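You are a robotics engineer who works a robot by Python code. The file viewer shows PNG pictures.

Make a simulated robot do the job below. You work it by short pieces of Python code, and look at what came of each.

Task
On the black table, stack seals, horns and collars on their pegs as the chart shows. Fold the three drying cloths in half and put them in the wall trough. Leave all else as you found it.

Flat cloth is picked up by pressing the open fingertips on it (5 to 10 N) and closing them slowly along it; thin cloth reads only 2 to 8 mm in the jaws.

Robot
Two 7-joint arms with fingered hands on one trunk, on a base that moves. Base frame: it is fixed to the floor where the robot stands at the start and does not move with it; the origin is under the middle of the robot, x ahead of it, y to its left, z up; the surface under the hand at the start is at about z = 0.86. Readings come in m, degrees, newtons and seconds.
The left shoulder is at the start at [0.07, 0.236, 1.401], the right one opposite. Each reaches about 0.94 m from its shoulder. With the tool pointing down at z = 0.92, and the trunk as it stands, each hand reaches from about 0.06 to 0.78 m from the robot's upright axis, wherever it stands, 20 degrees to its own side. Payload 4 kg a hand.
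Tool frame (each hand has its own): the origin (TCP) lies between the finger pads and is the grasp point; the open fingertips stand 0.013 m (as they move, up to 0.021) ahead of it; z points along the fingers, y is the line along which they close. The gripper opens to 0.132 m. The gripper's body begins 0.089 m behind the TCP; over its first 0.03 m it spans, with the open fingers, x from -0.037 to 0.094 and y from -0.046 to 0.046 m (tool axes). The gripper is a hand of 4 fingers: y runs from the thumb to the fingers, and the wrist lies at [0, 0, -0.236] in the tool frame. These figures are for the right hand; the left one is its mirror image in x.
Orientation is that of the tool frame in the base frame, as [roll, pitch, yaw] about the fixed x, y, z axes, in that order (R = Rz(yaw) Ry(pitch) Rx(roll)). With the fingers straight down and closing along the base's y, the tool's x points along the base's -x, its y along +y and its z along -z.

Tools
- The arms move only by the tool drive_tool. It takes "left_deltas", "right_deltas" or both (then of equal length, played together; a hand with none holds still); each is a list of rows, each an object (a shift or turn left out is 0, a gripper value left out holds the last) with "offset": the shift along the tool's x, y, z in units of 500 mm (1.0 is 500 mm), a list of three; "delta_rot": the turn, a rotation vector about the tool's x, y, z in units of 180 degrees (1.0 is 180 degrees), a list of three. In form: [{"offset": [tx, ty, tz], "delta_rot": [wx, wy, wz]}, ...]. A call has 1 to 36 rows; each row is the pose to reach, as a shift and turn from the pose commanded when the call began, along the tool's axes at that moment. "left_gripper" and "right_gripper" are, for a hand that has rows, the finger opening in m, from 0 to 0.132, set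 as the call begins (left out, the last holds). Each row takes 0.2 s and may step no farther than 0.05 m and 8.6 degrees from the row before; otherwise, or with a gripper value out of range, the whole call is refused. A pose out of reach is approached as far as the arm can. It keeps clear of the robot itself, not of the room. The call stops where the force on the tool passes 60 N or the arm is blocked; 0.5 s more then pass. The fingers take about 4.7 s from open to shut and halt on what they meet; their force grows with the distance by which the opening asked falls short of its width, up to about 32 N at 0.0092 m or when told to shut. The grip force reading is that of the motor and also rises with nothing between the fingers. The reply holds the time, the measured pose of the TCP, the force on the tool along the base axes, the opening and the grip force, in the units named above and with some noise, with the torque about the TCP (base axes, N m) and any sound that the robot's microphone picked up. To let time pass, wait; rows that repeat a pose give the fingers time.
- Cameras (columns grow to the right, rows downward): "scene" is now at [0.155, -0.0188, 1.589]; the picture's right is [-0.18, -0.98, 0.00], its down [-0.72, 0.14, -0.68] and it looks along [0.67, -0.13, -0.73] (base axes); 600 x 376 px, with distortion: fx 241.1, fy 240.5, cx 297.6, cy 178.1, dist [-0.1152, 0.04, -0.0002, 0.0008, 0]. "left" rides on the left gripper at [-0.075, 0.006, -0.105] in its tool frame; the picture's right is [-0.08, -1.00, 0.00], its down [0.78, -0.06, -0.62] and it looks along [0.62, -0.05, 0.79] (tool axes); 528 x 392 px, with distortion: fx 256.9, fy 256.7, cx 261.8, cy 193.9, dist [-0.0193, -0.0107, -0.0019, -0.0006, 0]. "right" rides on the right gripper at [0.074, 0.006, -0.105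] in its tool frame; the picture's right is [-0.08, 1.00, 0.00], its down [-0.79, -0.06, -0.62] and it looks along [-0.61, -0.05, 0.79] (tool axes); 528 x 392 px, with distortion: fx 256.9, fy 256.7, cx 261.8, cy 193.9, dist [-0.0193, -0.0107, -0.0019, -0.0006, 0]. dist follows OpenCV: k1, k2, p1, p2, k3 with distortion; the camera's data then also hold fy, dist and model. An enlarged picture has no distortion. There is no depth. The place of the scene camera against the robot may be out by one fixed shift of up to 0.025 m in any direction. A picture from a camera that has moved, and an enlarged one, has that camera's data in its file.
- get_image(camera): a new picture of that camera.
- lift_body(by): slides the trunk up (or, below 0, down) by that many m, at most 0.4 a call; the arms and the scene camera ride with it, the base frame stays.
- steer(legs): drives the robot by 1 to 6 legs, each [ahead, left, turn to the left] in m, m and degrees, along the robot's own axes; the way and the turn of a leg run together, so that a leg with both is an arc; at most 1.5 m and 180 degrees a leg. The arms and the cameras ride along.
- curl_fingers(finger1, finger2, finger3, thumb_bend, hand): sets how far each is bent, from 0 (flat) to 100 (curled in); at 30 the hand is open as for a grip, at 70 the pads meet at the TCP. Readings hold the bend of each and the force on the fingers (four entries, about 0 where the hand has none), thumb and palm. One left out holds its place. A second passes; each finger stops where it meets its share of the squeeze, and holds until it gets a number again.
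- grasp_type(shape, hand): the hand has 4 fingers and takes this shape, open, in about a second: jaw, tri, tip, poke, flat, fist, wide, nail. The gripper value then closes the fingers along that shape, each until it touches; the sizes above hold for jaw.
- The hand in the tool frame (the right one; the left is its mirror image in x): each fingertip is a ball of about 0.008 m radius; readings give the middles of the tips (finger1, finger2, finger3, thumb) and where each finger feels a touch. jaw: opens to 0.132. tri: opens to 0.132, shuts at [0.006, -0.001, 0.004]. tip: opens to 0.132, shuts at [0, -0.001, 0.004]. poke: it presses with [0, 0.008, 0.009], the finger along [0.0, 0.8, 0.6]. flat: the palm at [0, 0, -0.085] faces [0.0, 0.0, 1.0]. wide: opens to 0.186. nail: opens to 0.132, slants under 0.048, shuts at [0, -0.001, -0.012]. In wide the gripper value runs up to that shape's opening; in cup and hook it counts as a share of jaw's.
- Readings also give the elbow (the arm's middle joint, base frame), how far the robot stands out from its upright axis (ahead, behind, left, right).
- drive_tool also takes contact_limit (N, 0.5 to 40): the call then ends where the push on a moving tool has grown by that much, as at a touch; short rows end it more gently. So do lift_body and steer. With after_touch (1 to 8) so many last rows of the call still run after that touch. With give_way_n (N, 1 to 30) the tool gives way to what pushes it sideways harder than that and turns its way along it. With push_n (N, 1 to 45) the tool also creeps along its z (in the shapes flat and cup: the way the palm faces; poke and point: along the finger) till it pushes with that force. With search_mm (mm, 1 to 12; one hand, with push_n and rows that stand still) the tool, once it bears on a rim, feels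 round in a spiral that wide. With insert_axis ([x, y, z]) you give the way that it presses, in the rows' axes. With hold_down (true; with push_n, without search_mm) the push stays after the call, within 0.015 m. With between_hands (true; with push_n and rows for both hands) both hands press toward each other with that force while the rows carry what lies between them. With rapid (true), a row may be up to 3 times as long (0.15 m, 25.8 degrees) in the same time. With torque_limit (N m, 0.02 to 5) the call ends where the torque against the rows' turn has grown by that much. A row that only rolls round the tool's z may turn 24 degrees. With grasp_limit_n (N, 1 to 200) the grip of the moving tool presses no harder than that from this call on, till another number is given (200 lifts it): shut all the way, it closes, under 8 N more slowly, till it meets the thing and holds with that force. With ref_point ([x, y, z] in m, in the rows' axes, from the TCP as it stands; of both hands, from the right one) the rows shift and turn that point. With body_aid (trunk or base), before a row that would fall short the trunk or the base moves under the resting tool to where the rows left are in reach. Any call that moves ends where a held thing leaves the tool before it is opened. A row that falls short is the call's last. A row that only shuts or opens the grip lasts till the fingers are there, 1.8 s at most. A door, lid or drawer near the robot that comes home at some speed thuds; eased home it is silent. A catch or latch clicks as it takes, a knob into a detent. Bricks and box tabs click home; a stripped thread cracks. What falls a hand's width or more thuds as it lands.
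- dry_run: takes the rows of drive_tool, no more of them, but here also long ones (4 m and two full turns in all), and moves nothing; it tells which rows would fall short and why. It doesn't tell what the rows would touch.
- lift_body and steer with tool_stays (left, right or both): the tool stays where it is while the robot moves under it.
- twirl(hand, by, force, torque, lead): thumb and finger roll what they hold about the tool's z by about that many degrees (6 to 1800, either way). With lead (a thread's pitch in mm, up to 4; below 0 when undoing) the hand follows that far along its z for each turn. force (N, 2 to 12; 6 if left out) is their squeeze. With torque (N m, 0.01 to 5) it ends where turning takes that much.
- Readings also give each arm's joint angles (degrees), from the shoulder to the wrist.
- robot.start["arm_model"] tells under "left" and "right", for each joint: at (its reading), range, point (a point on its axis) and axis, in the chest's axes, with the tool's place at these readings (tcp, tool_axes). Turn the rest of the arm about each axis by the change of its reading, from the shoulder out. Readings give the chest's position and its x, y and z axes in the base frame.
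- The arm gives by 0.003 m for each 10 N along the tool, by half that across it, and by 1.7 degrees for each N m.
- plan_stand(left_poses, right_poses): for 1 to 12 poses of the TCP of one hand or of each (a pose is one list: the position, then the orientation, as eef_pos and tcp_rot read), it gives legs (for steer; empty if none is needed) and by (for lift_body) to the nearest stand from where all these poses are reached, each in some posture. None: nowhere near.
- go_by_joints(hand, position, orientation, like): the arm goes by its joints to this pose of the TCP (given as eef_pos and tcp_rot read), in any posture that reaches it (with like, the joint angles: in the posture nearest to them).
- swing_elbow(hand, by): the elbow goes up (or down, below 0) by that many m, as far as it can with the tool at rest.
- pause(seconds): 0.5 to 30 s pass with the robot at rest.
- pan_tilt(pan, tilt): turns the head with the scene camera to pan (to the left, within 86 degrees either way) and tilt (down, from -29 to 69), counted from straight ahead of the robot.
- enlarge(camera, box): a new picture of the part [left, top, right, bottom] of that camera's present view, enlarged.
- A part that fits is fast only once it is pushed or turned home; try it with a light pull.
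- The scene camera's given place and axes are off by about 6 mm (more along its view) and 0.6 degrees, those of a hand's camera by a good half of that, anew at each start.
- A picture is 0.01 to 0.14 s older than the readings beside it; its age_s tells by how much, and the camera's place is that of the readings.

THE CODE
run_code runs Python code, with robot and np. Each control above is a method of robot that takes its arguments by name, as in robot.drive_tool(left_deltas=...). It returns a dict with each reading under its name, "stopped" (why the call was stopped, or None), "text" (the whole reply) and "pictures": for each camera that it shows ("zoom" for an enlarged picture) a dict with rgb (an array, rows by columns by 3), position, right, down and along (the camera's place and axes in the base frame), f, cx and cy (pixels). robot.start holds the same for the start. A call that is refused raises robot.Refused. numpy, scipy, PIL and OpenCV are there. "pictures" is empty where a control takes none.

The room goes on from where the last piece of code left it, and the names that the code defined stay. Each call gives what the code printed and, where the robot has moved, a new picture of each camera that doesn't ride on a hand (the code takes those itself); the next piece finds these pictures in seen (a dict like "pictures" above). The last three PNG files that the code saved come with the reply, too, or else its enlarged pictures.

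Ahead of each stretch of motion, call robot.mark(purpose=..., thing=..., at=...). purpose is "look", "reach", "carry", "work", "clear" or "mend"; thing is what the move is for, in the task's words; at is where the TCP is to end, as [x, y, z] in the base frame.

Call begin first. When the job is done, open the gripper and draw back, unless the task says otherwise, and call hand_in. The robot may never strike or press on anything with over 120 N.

Request:
begin()

```text
The code runs in /workdir/runs/start0.
clock: 0.0
left_eef_pos: [0.4712, 0.118, 1.0537]
left_tcp_rot: [179.5, 0.3, 180.0]
left_force: [0.0, 0.0, 0.0]
left_moment: [0.0, 0.0, 0.0]
left_gripper_width: 0.1318
left_finger_force: 0.1
left_shape: jaw
left_bend: [30.0, 30.0, 30.0, 30.0]
left_finger forces: [0.0, 0.1, 0.0, 0.0, 0.0, 0.0]
left_fingertips: [[-0.023, 0.074, 0.0051], [0.0003, 0.0741, 0.0055], [0.0233, 0.0741, 0.0046], [0.0, -0.0752, 0.0039]]
left_joint angles: [108.0, 25.5, -119.5, 112.3, -64.6, 6.6, -95.8]
left_elbow: [0.3841, 0.361, 1.4869]
right_eef_pos: [0.6064, -0.2966, 0.9972]
right_tcp_rot: [179.9, -0.2, -179.8]
right_force: [0.0, 0.0, 0.0]
right_moment: [0.0, 0.0, 0.0]
right_gripper_width: 0.132
right_finger_force: 0.1
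right_shape: jaw
right_bend: [30.0, 30.0, 30.0, 30.0]
right_finger forces: [0.0, 0.0, 0.0, 0.1, 0.0, 0.0]
right_fingertips: [[0.0231, 0.0746, 0.0049], [-0.0001, 0.0743, 0.0047], [-0.0231, 0.074, 0.0052], [0.0009, -0.0748, 0.0041]]
right_joint angles: [29.7, 0.6, 10.8, 85.2, -11.3, -115.1, -89.6]
right_elbow: [0.269, -0.245, 1.115]
trunk travel left (down, up): [-0.881, 0.059]
robot x, y, heading: [0.0006, 0.0022, -0.2]
stands out: [0.65, 0.29, 0.44, 0.38]
chest position: [0.0054, -0.0001, 1.401]
chest axes: [[1.0, 0.0, -0.0038], [0.0, 1.0, 0.0001], [0.0038, -0.0001, 1.0]]
head pan, tilt: [-10.6, 47.1]
at 0 s; pictures: scene
```

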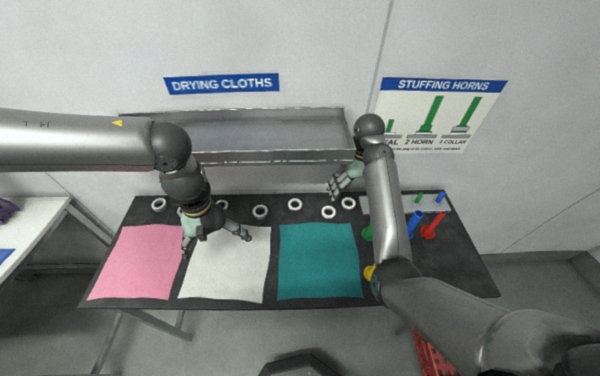

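```python
import numpy as np, cv2
from PIL import Image
print(robot.start.keys())
for k,v in robot.start.items():
    if k not in ('pictures','text'): print(k, v)
p=robot.start['pictures']['scene']
print({k:v for k,v in p.items() if k!='rgb'})
r=robot.enlarge(camera='scene', box=[360,65,520,165])
print(r['text'])
r=robot.enlarge(camera='scene', box=[340,175,500,300])
r=robot.enlarge(camera='scene', box=[130,175,380,240])
```

```text
dict_keys(['stopped', 'text', 'clock', 'left_eef_pos', 'left_tcp_rot', 'left_force', 'left_moment', 'left_gripper_width', 'left_finger_force', 'left_shape', 'left_bend', 'left_finger forces', 'left_fingertips', 'left_joint angles', 'left_elbow', 'right_eef_pos', 'right_tcp_rot', 'right_force', 'right_moment', 'right_gripper_width', 'right_finger_force', 'right_shape', 'right_bend', 'right_finger forces', 'right_fingertips', 'right_joint angles', 'right_elbow', 'trunk travel left (down, up)', 'robot x, y, heading', 'stands out', 'chest position', 'chest axes', 'head pan, tilt', 'pictures', 'arm_model'])
stopped None
clock 0.0
left_eef_pos [0.4712, 0.118, 1.0537]
left_tcp_rot [179.5, 0.3, 180.0]
left_force [0.0, 0.0, 0.0]
left_moment [0.0, 0.0, 0.0]
left_gripper_width 0.1318
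left_finger_force 0.1
left_shape jaw
left_bend [30.0, 30.0, 30.0, 30.0]
left_finger forces [0.0, 0.1, 0.0, 0.0, 0.0, 0.0]
left_fingertips [[-0.023, 0.074, 0.0051], [0.0003, 0.0741, 0.0055], [0.0233, 0.0741, 0.0046], [0.0, -0.0752, 0.0039]]
left_joint angles [108.0, 25.5, -119.5, 112.3, -64.6, 6.6, -95.8]
left_elbow [0.3841, 0.361, 1.4869]
right_eef_pos [0.6064, -0.2966, 0.9972]
right_tcp_rot [179.9, -0.2, -179.8]
right_force [0.0, 0.0, 0.0]
right_moment [0.0, 0.0, 0.0]
right_gripper_width 0.132
right_finger_force 0.1
right_shape jaw
right_bend [30.0, 30.0, 30.0, 30.0]
right_finger forces [0.0, 0.0, 0.0, 0.1, 0.0, 0.0]
right_fingertips [[0.0231, 0.0746, 0.0049], [-0.0001, 0.0743, 0.0047], [-0.0231, 0.074, 0.0052], [0.0009, -0.0748, 0.0041]]
right_joint angles [29.7, 0.6, 10.8, 85.2, -11.3, -115.1, -89.6]
right_elbow [0.269, -0.245, 1.115]
trunk travel left (down, up) [-0.881, 0.059]
robot x, y, heading [0.0006, 0.0022, -0.2]
stands out [0.65, 0.29, 0.44, 0.38]
chest position [0.0054, -0.0001, 1.401]
chest axes [[1.0, 0.0, -0.0038], [0.0, 1.0, 0.0001], [0.0038, -0.0001, 1.0]]
head pan, tilt [-10.6, 47.1]
arm_model {'left': {'at': [107.98, 25.55, -119.5, 112.33, -64.64, 6.57, -95.83], 'range': [[-66.0, 170.0], [-23.0, 147.0], [-147.0, 147.0], [2.0, 144.0], [-84.0, 84.0], [-115.0, 115.0], [-172.0, 172.0]], 'point': [[0.0646, 0.1624, 0.0005], [0.0646, 0.2356, 0.0005], [0.1539, 0.2806, 0.0299], [0.3784, 0.3608, 0.0874], [0.4504, 0.1145, -0.0294], [0.4603, 0.1161, -0.1073], [0.4609, 0.1166, -0.1623]], 'axis': [[0.0, -1.0, 0.0001], [-0.3123, 0.0001, 0.95], [-0.8571, -0.4313, -0.2817], [0.0701, 0.4441, -0.8932], [-0.9867, -0.1006, -0.1274], [-0.1023, 0.9947, 0.007], [-0.0124, -0.0083, 0.9999]], 'slides': [False, False, False, False, False, False, False], 'tcp': [0.4632, 0.1181, -0.3436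], 'tool_axes': [[-0.9999, -0.0006, -0.0124], [-0.0007, 1.0, 0.0083], [0.0124, 0.0083, -0.9999]]}, 'right': {'at': [29.73, 0.6, 10.79, 85.23, -11.27, -115.07, -89.61], 'range': [[-66.0, 170.0], [-23.0, 147.0], [-147.0, 147.0], [2.0, 144.0], [-84.0, 84.0], [-115.0, 115.0], [-172.0, 172.0]], 'point': [[0.0646, -0.1621, 0.0005], [0.0646, -0.2354, 0.0006], [0.1167, -0.2365, -0.0897], [0.2647, -0.2449, -0.285], [0.5271, -0.2973, -0.1961], [0.5981, -0.2967, -0.1626], [0.5983, -0.2966, -0.2176]], 'axis': [[0.0, -1.0, 0.0001], [-0.8665, 0.0, -0.4993], [0.4992, -0.0106, -0.8664], [-0.1674, -0.9823, -0.0844], [0.4268, 0.005, -0.9043], [0.0095, -1.0, -0.0011], [0.0033, 0.0011, -1.0]], 'slides': [False, False, False, False, False, False, False], 'tcp': [0.5989, -0.2964, -0.399], 'tool_axes': [[-1.0, -0.0027, -0.0033], [-0.0027, 1.0, 0.0011], [0.0033, 0.0011, -1.0]]}}
{'position': array([ 0.155 , -0.0188,  1.589 ]), 'right': array([-1.847e-01, -9.828e-01,  6.000e-04]), 'down': array([-0.7222,  0.1353, -0.6783]), 'along': array([ 0.6665, -0.1257, -0.7348]), 'f': 241.1, 'cx': 297.6, 'cy': 178.1, 'fy': 240.5, 'dist': array([-0.1152,  0.04  , -0.0002,  0.0008,  0.    ]), 'model': 'radial', 'age_s': 0.026}
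3.36 times; it has an f, cx and cy of its own
at 0 s; pictures: 002_zoom.png, 003_zoom.png, 004_zoom.png
```

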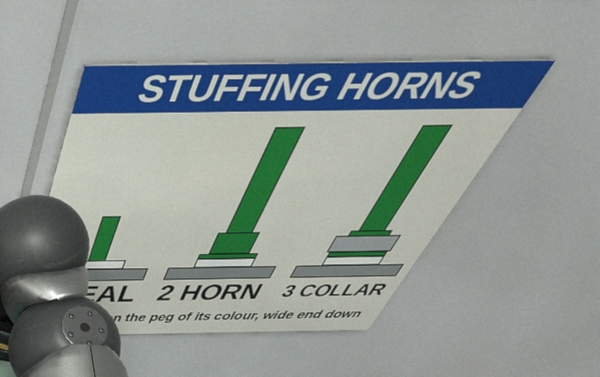

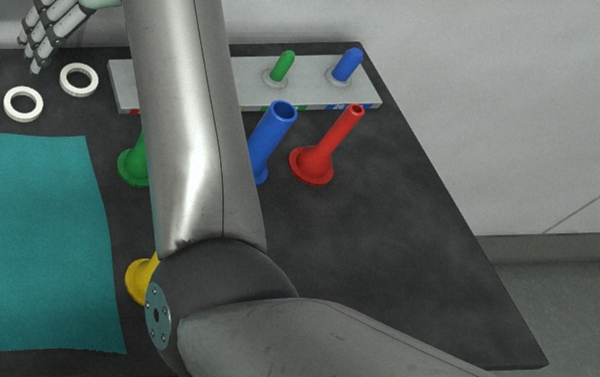

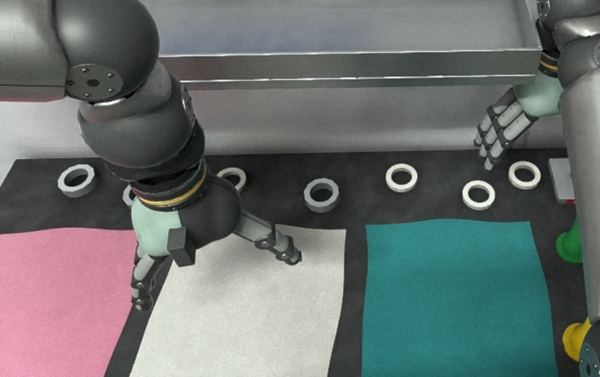

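```python
import os
print(os.getcwd(), os.listdir('.'))
def save(p,name,scale=1):
    im=Image.fromarray(p['rgb'])
    if scale!=1: im=im.resize((int(im.width*scale),int(im.height*scale)),Image.LANCZOS)
    im.save(name)
def cam(p): return {k:v for k,v in p.items() if k!='rgb'}
r=robot.get_image(camera='left'); L0=r['pictures']['left']; print(cam(L0))
r=robot.get_image(camera='right'); R0=r['pictures']['right']; print(cam(R0))
r=robot.get_image(camera='scene'); S0=r['pictures']['scene']; print(cam(S0))
save(L0,'a.png',2); save(R0,'b.png',2); save(S0,'c.png',2)
```

```text
/workdir/runs/start0 ['now.json', '.link', '.new', '.mark', '.shown', 'printed.txt', 'pics']
{'position': array([0.5458, 0.1228, 1.159 ]), 'right': array([ 0.0783, -0.9969, -0.0078]), 'down': array([-0.7888, -0.0667,  0.611 ]), 'along': array([-0.6096, -0.0416, -0.7916]), 'f': 256.9, 'cx': 261.8, 'cy': 193.9, 'fy': 256.7, 'dist': array([-0.0193, -0.0107, -0.0019, -0.0006,  0.    ]), 'model': 'radial', 'age_s': 0.033}
{'position': array([ 0.532 , -0.2906,  1.1026]), 'right': array([7.460e-02, 9.972e-01, 9.000e-04]), 'down': array([ 0.7864, -0.0594,  0.6147]), 'along': array([ 0.6131, -0.0451, -0.7887]), 'f': 256.9, 'cx': 261.8, 'cy': 193.9, 'fy': 256.7, 'dist': array([-0.0193, -0.0107, -0.0019, -0.0006,  0.    ]), 'model': 'radial', 'age_s': 0.033}
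{'position': array([ 0.155 , -0.0188,  1.589 ]), 'right': array([-1.847e-01, -9.828e-01,  6.000e-04]), 'down': array([-0.7222,  0.1353, -0.6783]), 'along': array([ 0.6665, -0.1257, -0.7348]), 'f': 241.1, 'cx': 297.6, 'cy': 178.1, 'fy': 240.5, 'dist': array([-0.1152,  0.04  , -0.0002,  0.0008,  0.    ]), 'model': 'radial', 'age_s': 0.026}
at 0 s; pictures: a.png, b.png, c.png
```

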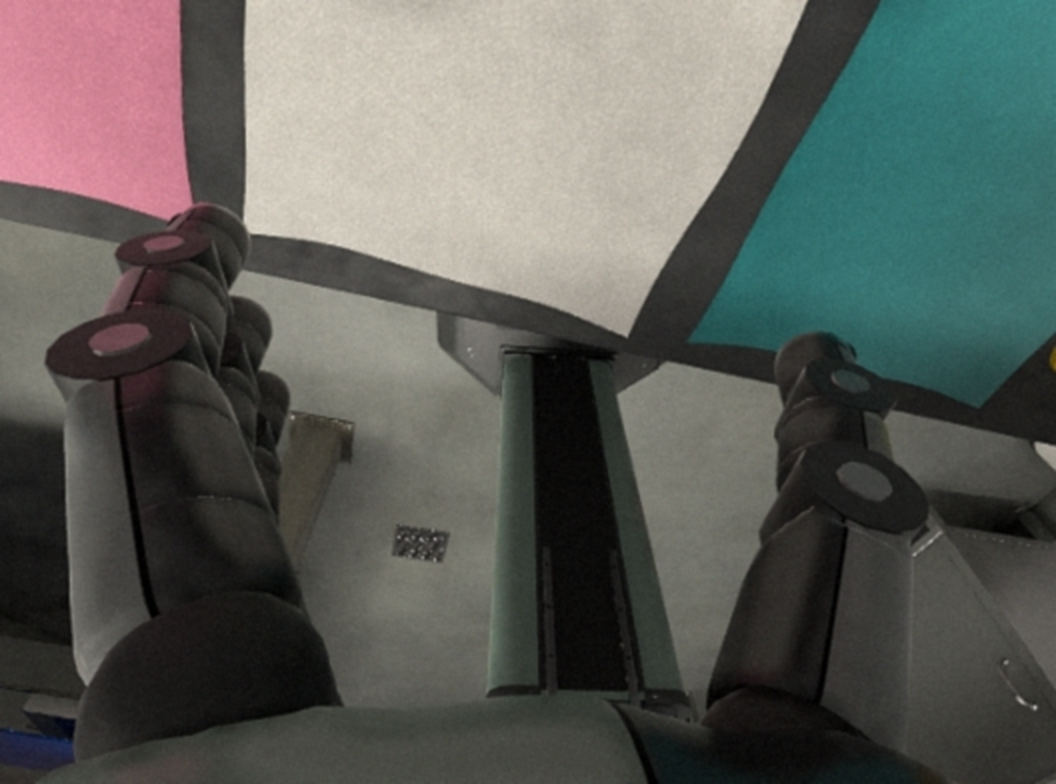

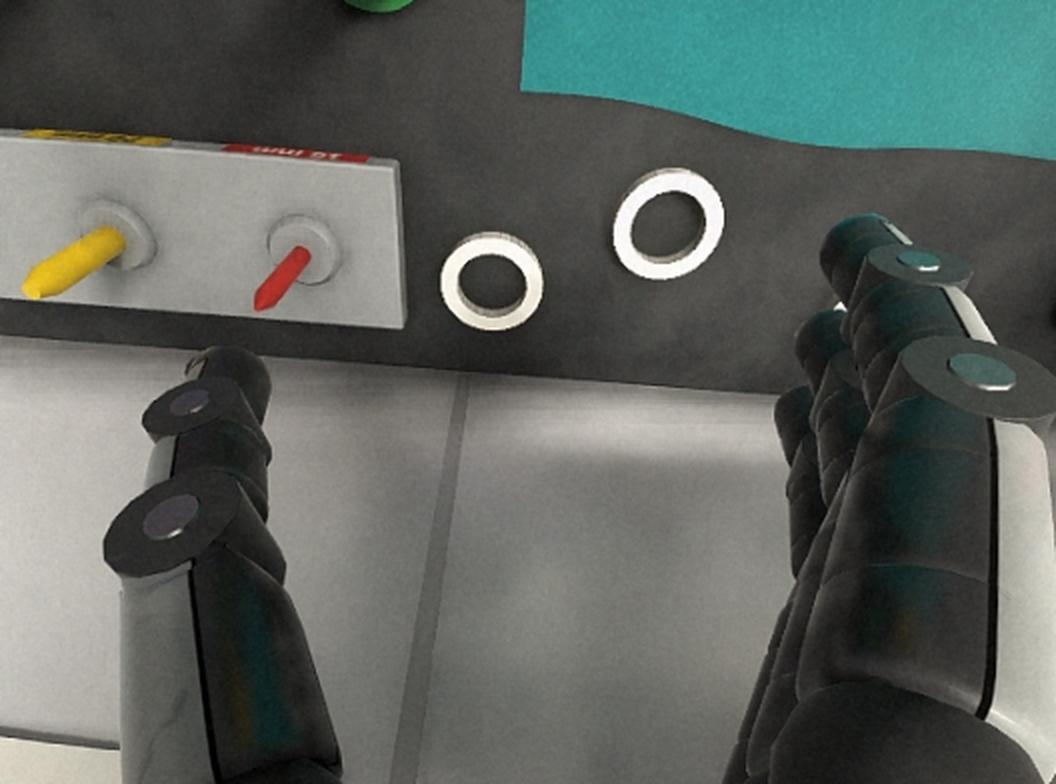

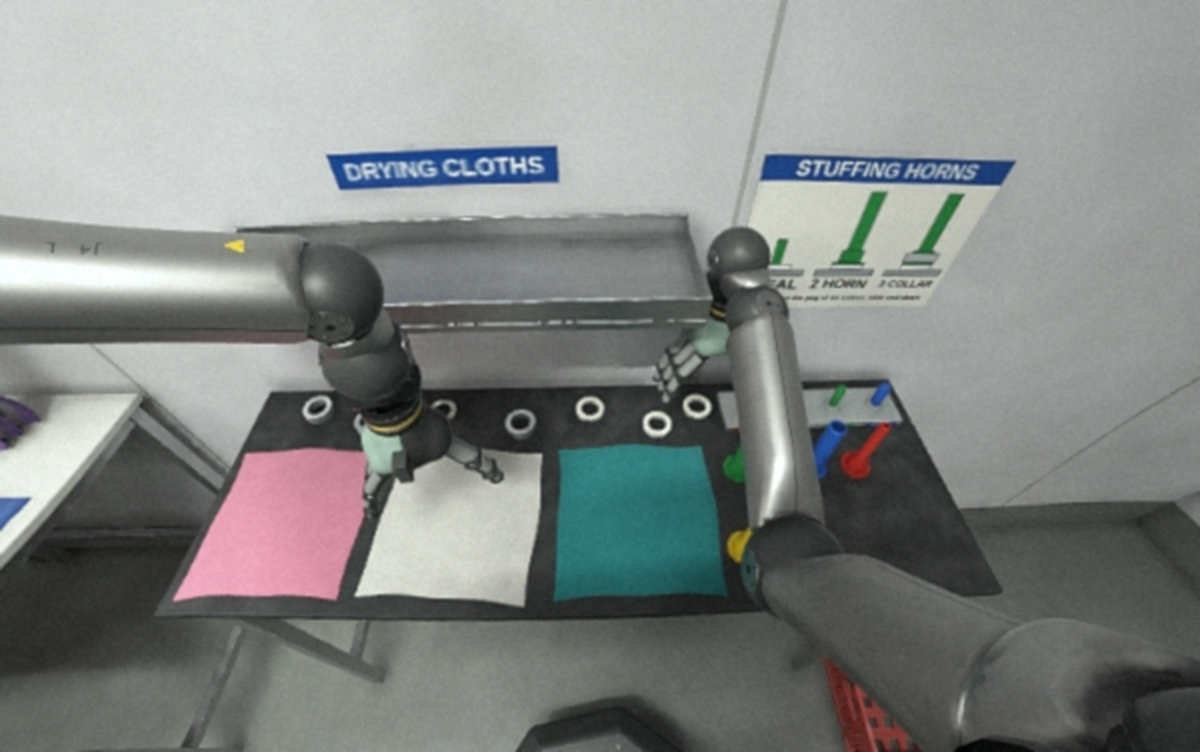

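```python
Z={}
Z['r1']=robot.enlarge(camera='scene', box=[140,180,240,243])['pictures']['zoom']
Z['r2']=robot.enlarge(camera='scene', box=[235,180,370,235])['pictures']['zoom']
Z['ch']=robot.enlarge(camera='scene', box=[380,110,480,160])['pictures']['zoom']
for k in Z: print(cam(Z[k]), Z[k]['rgb'].shape)
```

```text
{'position': array([ 0.155 , -0.0188,  1.589 ]), 'right': array([-1.847e-01, -9.828e-01,  6.000e-04]), 'down': array([-0.7222,  0.1353, -0.6783]), 'along': array([ 0.6665, -0.1257, -0.7348]), 'f': 1332.7, 'cx': 920.4, 'cy': -7.2, 'age_s': 0.026} (377, 600, 3)
{'position': array([ 0.155 , -0.0188,  1.589 ]), 'right': array([-1.847e-01, -9.828e-01,  6.000e-04]), 'down': array([-0.7222,  0.1353, -0.6783]), 'along': array([ 0.6665, -0.1257, -0.7348]), 'f': 1054.9, 'cx': 278.0, 'cy': 57.1, 'age_s': 0.026} (377, 600, 3)
{'position': array([ 0.155 , -0.0188,  1.589 ]), 'right': array([-1.847e-01, -9.828e-01,  6.000e-04]), 'down': array([-0.7222,  0.1353, -0.6783]), 'along': array([ 0.6665, -0.1257, -0.7348]), 'f': 1305.9, 'cx': -452.3, 'cy': 434.9, 'age_s': 0.026} (377, 600, 3)
at 0 s; pictures: 008_zoom.png, 009_zoom.png, 010_zoom.png
```

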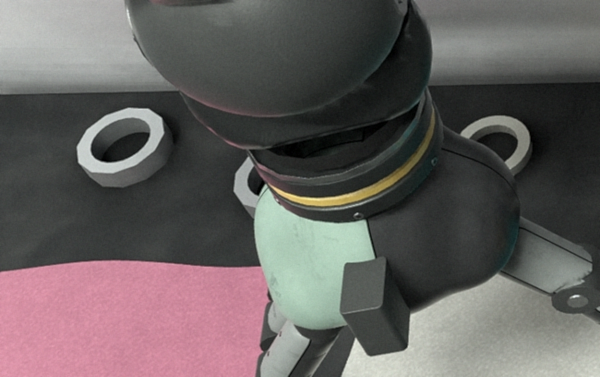

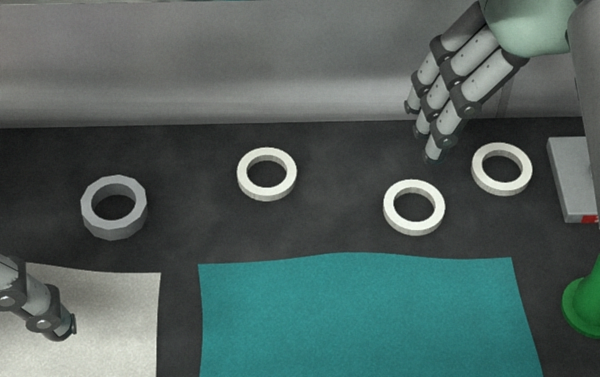

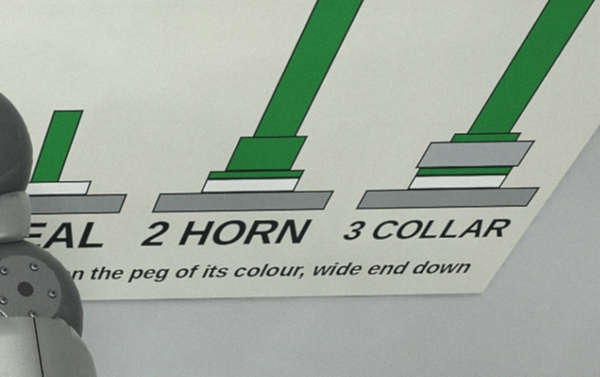

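```python
from scipy.spatial.transform import Rotation as Rot
def ray(p,u,v):
    f=p['f']; fy=p.get('fy',f)
    if 'dist' in p and p['dist'] is not None:
        K=np.array([[f,0,p['cx']],[0,fy,p['cy']],[0,0,1]],float)
        xy=cv2.undistortPointsIter(np.array([[[u,v]]],float),K,np.array(p['dist'],float),None,None,(cv2.TERM_CRITERIA_COUNT|cv2.TERM_CRITERIA_EPS,100,1e-10))[0,0]
    else: xy=((u-p['cx'])/f,(v-p['cy'])/fy)
    d=np.array(p['right'])*xy[0]+np.array(p['down'])*xy[1]+np.array(p['along'])
    return np.array(p['position'],float), d/np.linalg.norm(d)
def onz(p,u,v,z):
    o,d=ray(p,u,v); return o+d*(z-o[2])/d[2]
def proj(p,X):
    X=np.atleast_2d(np.array(X,float))-np.array(p['position'])
    M=np.array([p['right'],p['down'],p['along']],float)
    c=X@np.linalg.inv(M)
    x=c[:,0]/c[:,2]; y=c[:,1]/c[:,2]
    if 'dist' in p and p['dist'] is not None:
        k1,k2,p1,p2,k3=p['dist']; r2=x*x+y*y; g=1+k1*r2+k2*r2**2+k3*r2**3
        x,y=x*g+2*p1*x*y+p2*(r2+2*x*x), y*g+p1*(r2+2*y*y)+2*p2*x*y
    return np.stack([p['f']*x+p['cx'],p.get('fy',p['f'])*y+p['cy']],1)
def tri(*obs):
    A=np.zeros((3,3));b=np.zeros(3); rs=[]
    for p,u,v in obs:
        o,d=ray(p,u,v); M=np.eye(3)-np.outer(d,d); A+=M;b+=M@o; rs.append((o,d))
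    X=np.linalg.solve(A,b)
    return X,[float(np.linalg.norm(np.cross(X-o,d))) for o,d in rs]
np.set_printoptions(precision=4,suppress=True,linewidth=150)
pts={'tFL':(78,307),'tBL':(136,196),'tBR':(445,190),'tFR':(500,296),
'pinkFL':(87,300),'pinkFR':(168,299),'pinkBL':(122,226),'wFL':(177,298),'wFR':(262,303),'wBR':(271,227),
'tealFL':(277,300),'tealFR':(364,298),'tealBL':(280,225),'tealBR':(351,223),
'green':(368,234),'yellow':(370,273),'red':(428,232),'blue':(410,235)}
for k,(u,v) in pts.items(): print(k,onz(S0,u,v,0.86))
for u,v in [(114,201),(267,170),(414,203),(502,165)]: print(onz(Z['r2'],u,v,0.87))
for u,v in [(121,140),(262,180),(497,143)]: print(onz(Z['r1'],u,v,0.875))
print(tri((Z['r2'],502,165),(R0,492/2,284/2)))
print(tri((Z['r2'],414,203),(R0,669/2,224/2)))
print(tri((Z['r2'],512,258),(R0,521/2,91/2)))
print(tri((S0,262,303),(L0,628/2,337/2)))
print(tri((S0,277,300),(L0,691/2,342/2)))
print(tri((S0,364,298),(L0,980/2,407/2)))
```

```text
tFL [0.4302 0.5813 0.86  ]
tBL [0.8394 0.5157 0.86  ]
tBR [ 0.6399 -0.7235  0.86  ]
tFR [ 0.2314 -0.6494  0.86  ]
pinkFL [0.4461 0.5629 0.86  ]
pinkFR [0.4122 0.3181 0.86  ]
pinkBL [0.6996 0.5321 0.86  ]
wFL [0.4113 0.2916 0.86  ]
wFR [0.3587 0.0457 0.86  ]
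wBR [ 0.6049 -0.0095  0.86  ]
tealFL [0.3595 0.0024 0.86  ]
tealFR [ 0.3167 -0.2445  0.86  ]
tealBL [ 0.6074 -0.0415  0.86  ]
tealBR [ 0.5684 -0.2891  0.86  ]
green [ 0.5145 -0.3325  0.86  ]
yellow [ 0.3836 -0.2888  0.86  ]
red [ 0.4777 -0.5462  0.86  ]
blue [ 0.4805 -0.4761  0.86  ]
[0.6735 0.0208 0.87  ]
[ 0.6814 -0.1087  0.87  ]
[ 0.626  -0.2216  0.87  ]
[ 0.6499 -0.3054  0.87  ]
[0.7698 0.4032 0.875 ]
[0.7193 0.3069 0.875 ]
[0.7215 0.1588 0.875 ]
(array([ 0.66  , -0.3149,  0.8498]), [0.003708836985716417, 0.003708836985716293])
(array([ 0.6297, -0.2255,  0.8593]), [0.0031312596989989403, 0.0031312596989991055])
(array([ 0.5679, -0.2915,  0.8543]), [0.003159512881672595, 0.003159512881672322])
(array([0.3613, 0.0422, 0.8561]), [0.004085738527729118, 0.004085738527729142])
(array([ 0.3621, -0.0013,  0.8582]), [0.004271072800537073, 0.00427107280053703])
(array([ 0.3203, -0.2488,  0.8542]), [0.0031442277672077343, 0.0031442277672077065])
at 0 s; pictures: none, as the robot has not moved
```

```python
Z['t1']=robot.enlarge(camera='scene', box=[270,95,390,200])['pictures']['zoom']
Z['t2']=robot.enlarge(camera='scene', box=[105,100,255,200])['pictures']['zoom']
Z['t3']=robot.enlarge(camera='scene', box=[380,170,480,250])['pictures']['zoom']
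for k in ['t1','t2','t3']: print(cam(Z[k]), Z[k]['rgb'].shape)
```

```text
{'position': array([ 0.155 , -0.0188,  1.589 ]), 'right': array([-0.1847, -0.9828,  0.0006]), 'down': array([-0.7222,  0.1353, -0.6783]), 'along': array([ 0.6665, -0.1257, -0.7348]), 'f': 840.1, 'cx': 183.0, 'cy': 298.6, 'age_s': 0.026} (377, 600, 3)
{'position': array([ 0.155 , -0.0188,  1.589 ]), 'right': array([-0.1847, -0.9828,  0.0006]), 'down': array([-0.7222,  0.1353, -0.6783]), 'along': array([ 0.6665, -0.1257, -0.7348]), 'f': 843.0, 'cx': 737.5, 'cy': 294.4, 'age_s': 0.026} (377, 600, 3)
{'position': array([ 0.155 , -0.0188,  1.589 ]), 'right': array([-0.1847, -0.9828,  0.0006]), 'down': array([-0.7222,  0.1353, -0.6783]), 'along': array([ 0.6665, -0.1257, -0.7348]), 'f': 1061.5, 'cx': -311.8, 'cy': 37.5, 'age_s': 0.026} (377, 600, 3)
at 0 s; pictures: 011_zoom.png, 012_zoom.png, 013_zoom.png
```

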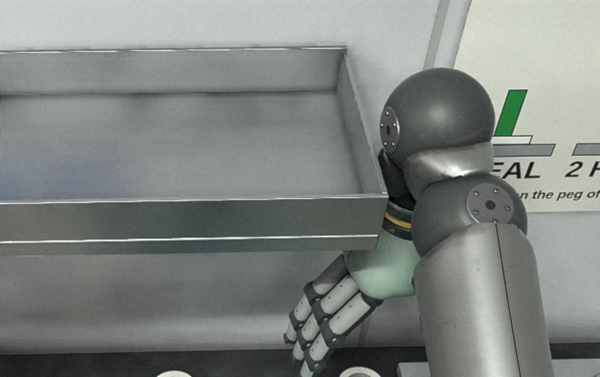

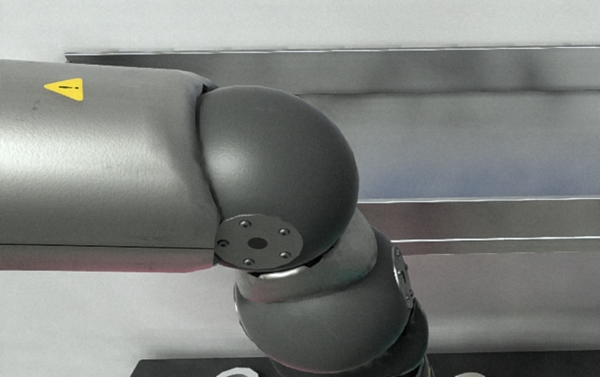

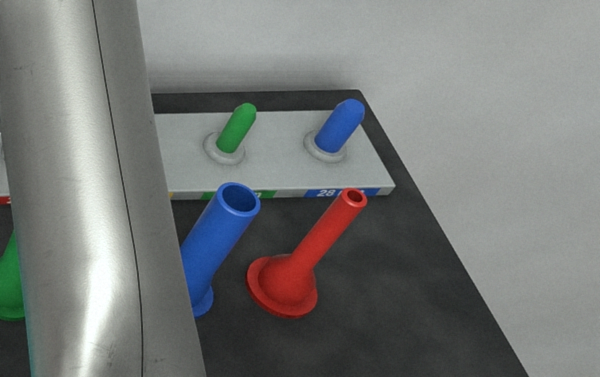

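```python
def vline(*obs):
    A=[];b=[]
    for p,u,v in obs:
        o,d=ray(p,u,v); n=np.array([-d[1],d[0]]); n/=np.linalg.norm(n); A.append(n); b.append(n@o[:2])
    return np.linalg.lstsq(np.array(A),np.array(b),rcond=None)[0]
seam=vline((R0,463/2,378/2),(R0,403/2,783/2),(Z['t1'],444,0),(Z['t1'],430,66))
print('seam',seam)
a=onz(Z['t2'],140,360,0.857); b=onz(Z['t3'],358,90,0.857); print(a,b)
TH=np.arctan2(*(a-b)[[1,0]])-np.pi/2; print(np.degrees(TH))
U=np.array([np.cos(TH),np.sin(TH),0]); V=np.array([-np.sin(TH),np.cos(TH),0]); W=np.array([0,0,1.])
def T(X): X=np.array(X,float); return np.array([X@U,X@V,X[2]])
def B(u,v,z): return U*u+V*v+W*z
print(T(a),T(b),T([*seam,0]))
def onu(p,uu,vv,u0):
    o,d=ray(p,uu,vv); return o+d*(u0-o@U)/(d@U)
uw=T([*seam,0])[0]
for nm,(p,uu,vv) in {'backtopR':(Z['t1'],347,46),'backtopL':(Z['t2'],66,52),'backbotR':(Z['t1'],336,91)}.items():
    print(nm,T(onu(p,uu,vv,uw)))
zt=onu(Z['t1'],347,46,uw)[2]
f=onz(Z['t1'],388,194,zt); print('fronttopR',T(f))
for uu,vv in [(379,234),(376,248)]: print(T(onu(Z['t1'],uu,vv,T(f)[0])))
for k,(u,v) in pts.items(): print(k,T(onz(S0,u,v,0.857)))
for u,v in [(114,201),(267,170),(414,203),(502,165)]: print(T(onz(Z['r2'],u,v,0.867)))
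for u,v in [(121,140),(262,180),(497,143)]: print(T(onz(Z['r1'],u,v,0.875)))
print(T(robot.start['right_eef_pos']),T(robot.start['left_eef_pos']))
```

```text
seam [ 0.7539 -0.3512]
[0.8435 0.5213 0.857 ] [ 0.6452 -0.7233  0.857 ]
-9.056076828197103
[0.751  0.6476 0.857 ] [ 0.751  -0.6128  0.857 ] [ 0.7997 -0.2282  0.    ]
backtopR [ 0.7997 -0.1529  1.2066]
backtopL [0.7997 0.5507 1.2074]
backbotR [ 0.7997 -0.1495  1.1618]
fronttopR [ 0.6046 -0.1504  1.2066]
[ 0.6046 -0.1507  1.1685]
[ 0.6046 -0.1509  1.1543]
tFL [0.334  0.6443 0.857 ]
tBL [0.7502 0.644  0.857 ]
tBR [ 0.7482 -0.6163  0.857 ]
tFR [ 0.3315 -0.6074  0.857 ]
pinkFL [0.3527 0.6286 0.857 ]
pinkFR [0.3579 0.3806 0.857 ]
pinkBL [0.609  0.6381 0.857 ]
wFL [0.3611 0.3541 0.857 ]
wFR [0.3478 0.1019 0.857 ]
wBR [0.6007 0.0862 0.857 ]
tealFL [0.3555 0.0592 0.857 ]
tealFR [ 0.352  -0.1924  0.857 ]
tealBL [0.6082 0.0548 0.857 ]
tealBR [ 0.6087 -0.1969  0.857 ]
green [ 0.5621 -0.2485  0.857 ]
yellow [ 0.4254 -0.2257  0.857 ]
red [ 0.5593 -0.4661  0.857 ]
blue [ 0.551  -0.3962  0.857 ]
[0.664 0.127 0.867]
[ 0.6923 -0.0001  0.867 ]
[ 0.6552 -0.1208  0.867 ]
[ 0.6921 -0.2002  0.867 ]
[0.6967 0.5193 0.875 ]
[0.662  0.4163 0.875 ]
[0.6875 0.2703 0.875 ]
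[ 0.6455 -0.1975  0.9972] [0.4468 0.1907 1.0537]
at 0 s; pictures: none, as the robot has not moved
```

```python
Z['p1']=robot.enlarge(camera='right', box=[0,55,210,175])['pictures']['zoom']
Z['p2']=robot.enlarge(camera='right', box=[195,70,375,185])['pictures']['zoom']
Z['p3']=robot.enlarge(camera='right', box=[105,90,205,170])['pictures']['zoom']
for k in ['p1','p2','p3']: print(cam(Z[k]), Z[k]['rgb'].shape)
```

```text
{'position': array([ 0.532 , -0.2906,  1.1026]), 'right': array([0.0746, 0.9972, 0.0009]), 'down': array([ 0.7864, -0.0594,  0.6147]), 'along': array([ 0.6131, -0.0451, -0.7887]), 'f': 608.4, 'cx': 650.6, 'cy': 390.7, 'age_s': 0.033} (393, 528, 3)
{'position': array([ 0.532 , -0.2906,  1.1026]), 'right': array([0.0746, 0.9972, 0.0009]), 'down': array([ 0.7864, -0.0594,  0.6147]), 'along': array([ 0.6131, -0.0451, -0.7887]), 'f': 747.8, 'cx': 195.2, 'cy': 390.9, 'age_s': 0.033} (393, 528, 3)
{'position': array([ 0.532 , -0.2906,  1.1026]), 'right': array([0.0746, 0.9972, 0.0009]), 'down': array([ 0.7864, -0.0594,  0.6147]), 'along': array([ 0.6131, -0.0451, -0.7887]), 'f': 1245.3, 'cx': 785.9, 'cy': 508.7, 'age_s': 0.033} (393, 528, 3)
at 0 s; pictures: 014_zoom.png, 015_zoom.png, 016_zoom.png
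```

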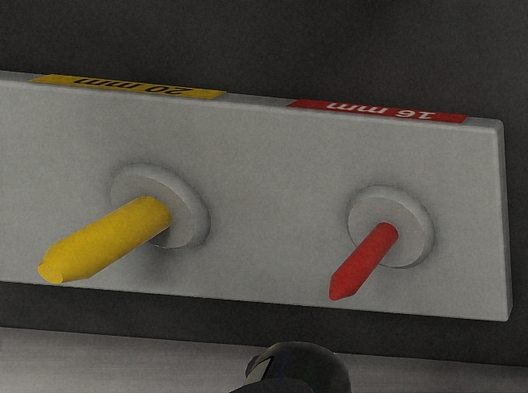

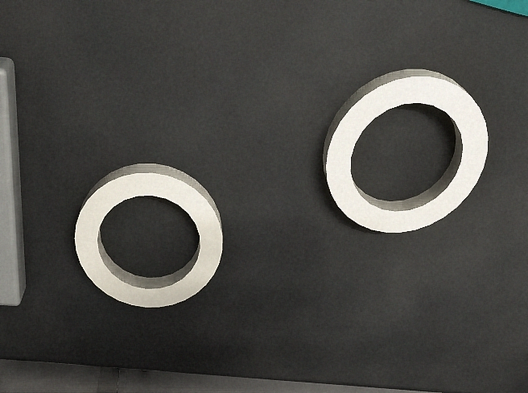

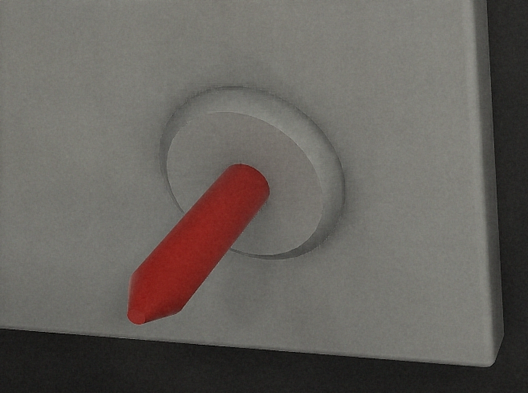

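```python
from scipy.optimize import least_squares
def circ(p,px,z):
    P=np.array([onz(p,u,v,z)[:2] for u,v in px])
    c0=P.mean(0); r0=np.linalg.norm(P-c0,axis=1).mean()
    s=least_squares(lambda x:np.linalg.norm(P-x[:2],axis=1)-x[2],[*c0,r0])
    return T([s.x[0],s.x[1],z]), round(2*s.x[2],4), round(float(np.abs(s.fun).max()),4)
def whitefit(p,seed,z,thr=170):
    g=p['rgb'].min(2); m=(g>thr).astype(np.uint8)
    cs,h=cv2.findContours(m,cv2.RETR_CCOMP,cv2.CHAIN_APPROX_NONE)
    out=[]
    for c in cs:
        if len(c)>40 and cv2.pointPolygonTest(c,(float(seed[0]),float(seed[1])),False)>0:
            out.append(circ(p,c[::3,0,:],z))
    return out
for z in (0.865,0.87):
    print(whitefit(Z['p2'],(149,240),z,150)); print(whitefit(Z['p2'],(407,155),z,150))
def height_on(p,u,v,base):
    o,d=ray(p,u,v); t=((base[:2]-o[:2])@d[:2])/(d[:2]@d[:2]); X=o+t*d
    return X[2],np.linalg.norm(X[:2]-base[:2])
# seal thickness
a=onz(Z['p2'],149,172,0.868); print('thick',height_on(Z['p2'],149,164,a))
a=onz(Z['p2'],149,288,0.868); print('thick',height_on(Z['p2'],149,277,a))
zb=0.872
print('boss bottom',circ(Z['p3'],[(230,86),(160,150),(300,113),(344,185),(325,238),(185,100)],zb))
print('boss top',circ(Z['p3'],[(225,112),(168,155),(280,128),(324,200),(300,247),(260,256),(185,213)],zb+0.004))
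c=onz(Z['p3'],245,186,zb+0.004); print(T(c),height_on(Z['p3'],136,318,c))
c=onz(Z['p1'],154,213,zb+0.004); print(T(c),height_on(Z['p1'],50,272,c))
print('board',[T(onz(Z['p1'],u,v,zb)) for u,v in [(498,125),(507,319),(0,79),(0,279)]])
print('board front bottom',height_on(Z['p1'],500,119,onz(Z['p1'],498,127,zb)))
# scene
for nm,bs,tp in [('green',(225,146),(247,107)),('blue',(327,144),(352,105))]:
    c=onz(Z['t3'],*bs,zb+0.004); print(nm,T(c),height_on(Z['t3'],*tp,c))
print('red flange',circ(Z['t3'],[(247,275),(262,257),(256,297),(290,316),(316,301),(315,280)],0.862))
c=B(*circ(Z['t3'],[(247,275),(262,257),(256,297),(290,316),(316,301),(315,280)],0.862)[0]); print(height_on(Z['t3'],354,197,c))
```

```text
[(array([ 0.6913, -0.2089,  0.865 ]), np.float64(0.0519), 0.002), (array([ 0.6921, -0.2093,  0.865 ]), np.float64(0.0361), 0.0003)]
[(array([ 0.6545, -0.1274,  0.865 ]), np.float64(0.0518), 0.0016), (array([ 0.6549, -0.1274,  0.865 ]), np.float64(0.036), 0.0009)]
[(array([ 0.6887, -0.2088,  0.87  ]), np.float64(0.0508), 0.002), (array([ 0.6895, -0.2091,  0.87  ]), np.float64(0.0353), 0.0003)]
[(array([ 0.6527, -0.129 ,  0.87  ]), np.float64(0.0507), 0.0016), (array([ 0.6531, -0.129 ,  0.87  ]), np.float64(0.0352), 0.0009)]
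thick (np.float64(0.8612352059040442), np.float64(0.0003253963954140615))
thick (np.float64(0.8600946086021808), np.float64(0.0003787566081578642))
boss bottom (array([ 0.6769, -0.298 ,  0.872 ]), np.float64(0.0345), 0.0001)
boss top (array([ 0.6775, -0.298 ,  0.876 ]), np.float64(0.0292), 0.0002)
[ 0.6775 -0.2983  0.876 ] (np.float64(0.9271402213699839), np.float64(9.566943989162578e-05))
[ 0.6766 -0.3858  0.876 ] (np.float64(0.9264959802976762), np.float64(0.0007257562384998352))
board [array([ 0.6344, -0.2526,  0.872 ]), array([ 0.7156, -0.2544,  0.872 ]), array([ 0.6335, -0.4218,  0.872 ]), array([ 0.7135, -0.4653,  0.872 ])]
board front bottom (np.float64(0.8639017933565456), np.float64(0.0010260974296099528))
green [ 0.6784 -0.4578  0.876 ] (np.float64(0.9267092775614219), np.float64(0.0012670929090411477))
blue [ 0.6781 -0.5439  0.876 ] (np.float64(0.9259274603046005), np.float64(0.002028819841826012))
red flange (array([ 0.556 , -0.4618,  0.862 ]), np.float64(0.0517), 0.0014)
(np.float64(0.9809592429887286), np.float64(1.7926462099830932e-05))
at 0 s; pictures: none, as the robot has not moved
```

```python
AM=robot.start['arm_model']
state={k:v for k,v in robot.start.items() if k not in('pictures','text','arm_model')}
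def upd(r):
    for k,v in r.items():
        if k not in('pictures','text'): state[k]=v
    return r
def rotm(a,th):
    x,y,z=a; c=np.cos(th); s=np.sin(th); C=1-c
    return np.array([[c+x*x*C,x*y*C-z*s,x*z*C+y*s],[y*x*C+z*s,c+y*y*C,y*z*C-x*s],[z*x*C-y*s,z*y*C+x*s,c+z*z*C]])
MD={}
for h in AM:
    m=AM[h]; ax=np.array(m['axis']); ax/=np.linalg.norm(ax,axis=1)[:,None]
    MD[h]=dict(at=np.array(m['at']),rng=np.array(m['range']),pt=np.array(m['point']),ax=ax,tcp=np.array(m['tcp']),R=Rot.from_matrix(np.array(m['tool_axes']).T).as_matrix())
def chest(): return np.array(state['chest position']),np.array(state['chest axes']).T
def fk(h,q,ch=None):
    m=MD[h]; c,Rc=ch if ch is not None else chest()
    R=Rc.copy(); t=c.copy(); P=[];A=[]
    for i in range(7):
        P.append(R@m['pt'][i]+t); A.append(R@m['ax'][i])
        Ri=rotm(m['ax'][i],np.radians(q[i]-m['at'][i]))
        t=t+R@(m['pt'][i]-Ri@m['pt'][i]); R=R@Ri
    return R@m['tcp']+t,R@m['R'],np.array(P),np.array(A)
def ik(h,p,R,q0,ch=None,it=60,qpref=None,wp=0.0):
    q=np.array(q0,float); m=MD[h]
    for _ in range(it):
        x,Rx,P,A=fk(h,q,ch)
        e=np.r_[p-x,0.3*Rot.from_matrix(R@Rx.T).as_rotvec()]
        if np.linalg.norm(e)<2e-4 and qpref is None: break
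        J=np.vstack([np.cross(A,x-P).T,0.3*A.T])
        free=np.ones(7,bool)
        for k in range(3):
            Jf=J*free; Jp=Jf.T@np.linalg.inv(Jf@Jf.T+1e-4*np.eye(6)); dq=Jp@e
            if qpref is not None and _<it-8: dq+=(np.eye(7)-Jp@Jf)@(wp*np.radians(qpref-q)*free)
            bad=((q+np.degrees(dq)<m['rng'][:,0])|(q+np.degrees(dq)>m['rng'][:,1]))&free&((q<=m['rng'][:,0]+.01)|(q>=m['rng'][:,1]-.01))
            if not bad.any(): break
            free&=~bad
        dq=np.degrees(dq); dq*=min(1,15/max(1e-9,np.abs(dq).max()))
        q=np.clip(q+dq,m['rng'][:,0],m['rng'][:,1])
    x,Rx,P,A=fk(h,q,ch)
    return q,np.linalg.norm(p-x),np.degrees(np.linalg.norm(Rot.from_matrix(R@Rx.T).as_rotvec())),P
def pose(h): return np.array(state[h+'_eef_pos'],float),Rot.from_euler('xyz',state[h+'_tcp_rot'],degrees=True).as_matrix()
for h in ('left','right'):
    x,R,P,A=fk(h,state[h+'_joint angles']); print(x,pose(h)[0],np.degrees(Rot.from_matrix(R@pose(h)[1].T).magnitude())); print(P)
def ori(h,head,tilt,roll=0):
    """camera on the far/upper side; head: heading in table frame (deg, + left); tilt: forward from straight down"""
    a=np.radians(head); t=np.radians(tilt); f=U*np.cos(a)+V*np.sin(a)
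    z=f*np.sin(t)-W*np.cos(t); x=f*np.cos(t)+W*np.sin(t)
    if h=='left': x=-x
    R=np.array([x,np.cross(z,x),z]).T
    return R@rotm([0,0,1],np.radians(roll))
def row(p0,R0_,p,R):
    return {'offset':list(map(float,R0_.T@(p-p0)/0.5)),'delta_rot':list(map(float,Rot.from_matrix(R0_.T@R).as_rotvec()/np.pi))}
p0,Rr=pose('right')
r=robot.dry_run(right_deltas=[row(p0,Rr,B(0.56,-0.25,1.08),ori('right',90,0)),row(p0,Rr,B(0.62,-0.21,0.98),ori('right',0,25))])
print({k:v for k,v in r.items() if k!='pictures'})
print('base front',[onz(S0,u,v,z) for z in (0.1,0.2,0.3) for u,v in [(318,348),(267,362)]])
print('crate',onz(S0,412,330,0.1),onz(S0,422,375,0.1),'legs',T(onz(S0,190,339,0.02)),T(onz(S0,398,333,0.02)))
```

```text
[0.4674 0.1176 1.0558] [0.4712 0.118  1.0537] 0.2099421408807881
[[0.07   0.1623 1.4013]
 [0.07   0.2355 1.4013]
 [0.1594 0.2804 1.4304]
 [0.3842 0.3604 1.4871]
 [0.4557 0.1141 1.37  ]
 [0.4654 0.1157 1.2921]
 [0.4658 0.1162 1.2371]]
[ 0.6024 -0.2965  0.9992] [ 0.6064 -0.2966  0.9972] 0.09523137346209949
[[ 0.07   -0.1622  1.4012]
 [ 0.07   -0.2355  1.4013]
 [ 0.1217 -0.2366  1.3108]
 [ 0.2689 -0.245   1.1149]
 [ 0.5317 -0.2974  1.2025]
 [ 0.6029 -0.2968  1.2356]
 [ 0.6028 -0.2967  1.1806]]
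{'stopped': None, 'text': 'right hand would fall short: row 1, 2 (row 1: joint 6 at its end (1 is at the shoulder); short by 0.125 m and 94.0 degrees; another posture of the arm reaches the last pose; with body_aid the robot looks for a place from which the rows are in reach)\nright fingertips at the last pose, as now bent (base frame): [[0.589, -0.382, 0.986], [0.568, -0.378, 0.977], [0.548, -0.375, 0.967], [0.592, -0.231, 0.977]]', 'right hand would fall short': 'row 1, 2 (row 1: joint 6 at its end (1 is at the shoulder); short by 0.125 m and 94.0 degrees; another posture of the arm reaches the last pose; with body_aid the robot looks for a place from which the rows are in reach)', 'right fingertips at the last pose, as now bent (base frame)': [[0.589, -0.382, 0.986], [0.568, -0.378, 0.977], [0.548, -0.375, 0.967], [0.592, -0.231, 0.977]]}
base front [array([ 0.289 , -0.1534,  0.1   ]), array([0.275 , 0.1174, 0.1   ]), array([ 0.28  , -0.1443,  0.2   ]), array([0.2669, 0.1083, 0.2   ]), array([ 0.271 , -0.1353,  0.3   ]), array([0.2589, 0.0991, 0.3   ])]
crate [ 0.2643 -0.6824  0.1   ] [ 0.0681 -0.6364  0.1   ] legs [0.3693 0.6134 0.02  ] [ 0.3697 -0.5794  0.02  ]
at 0 s; pictures: scene
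```

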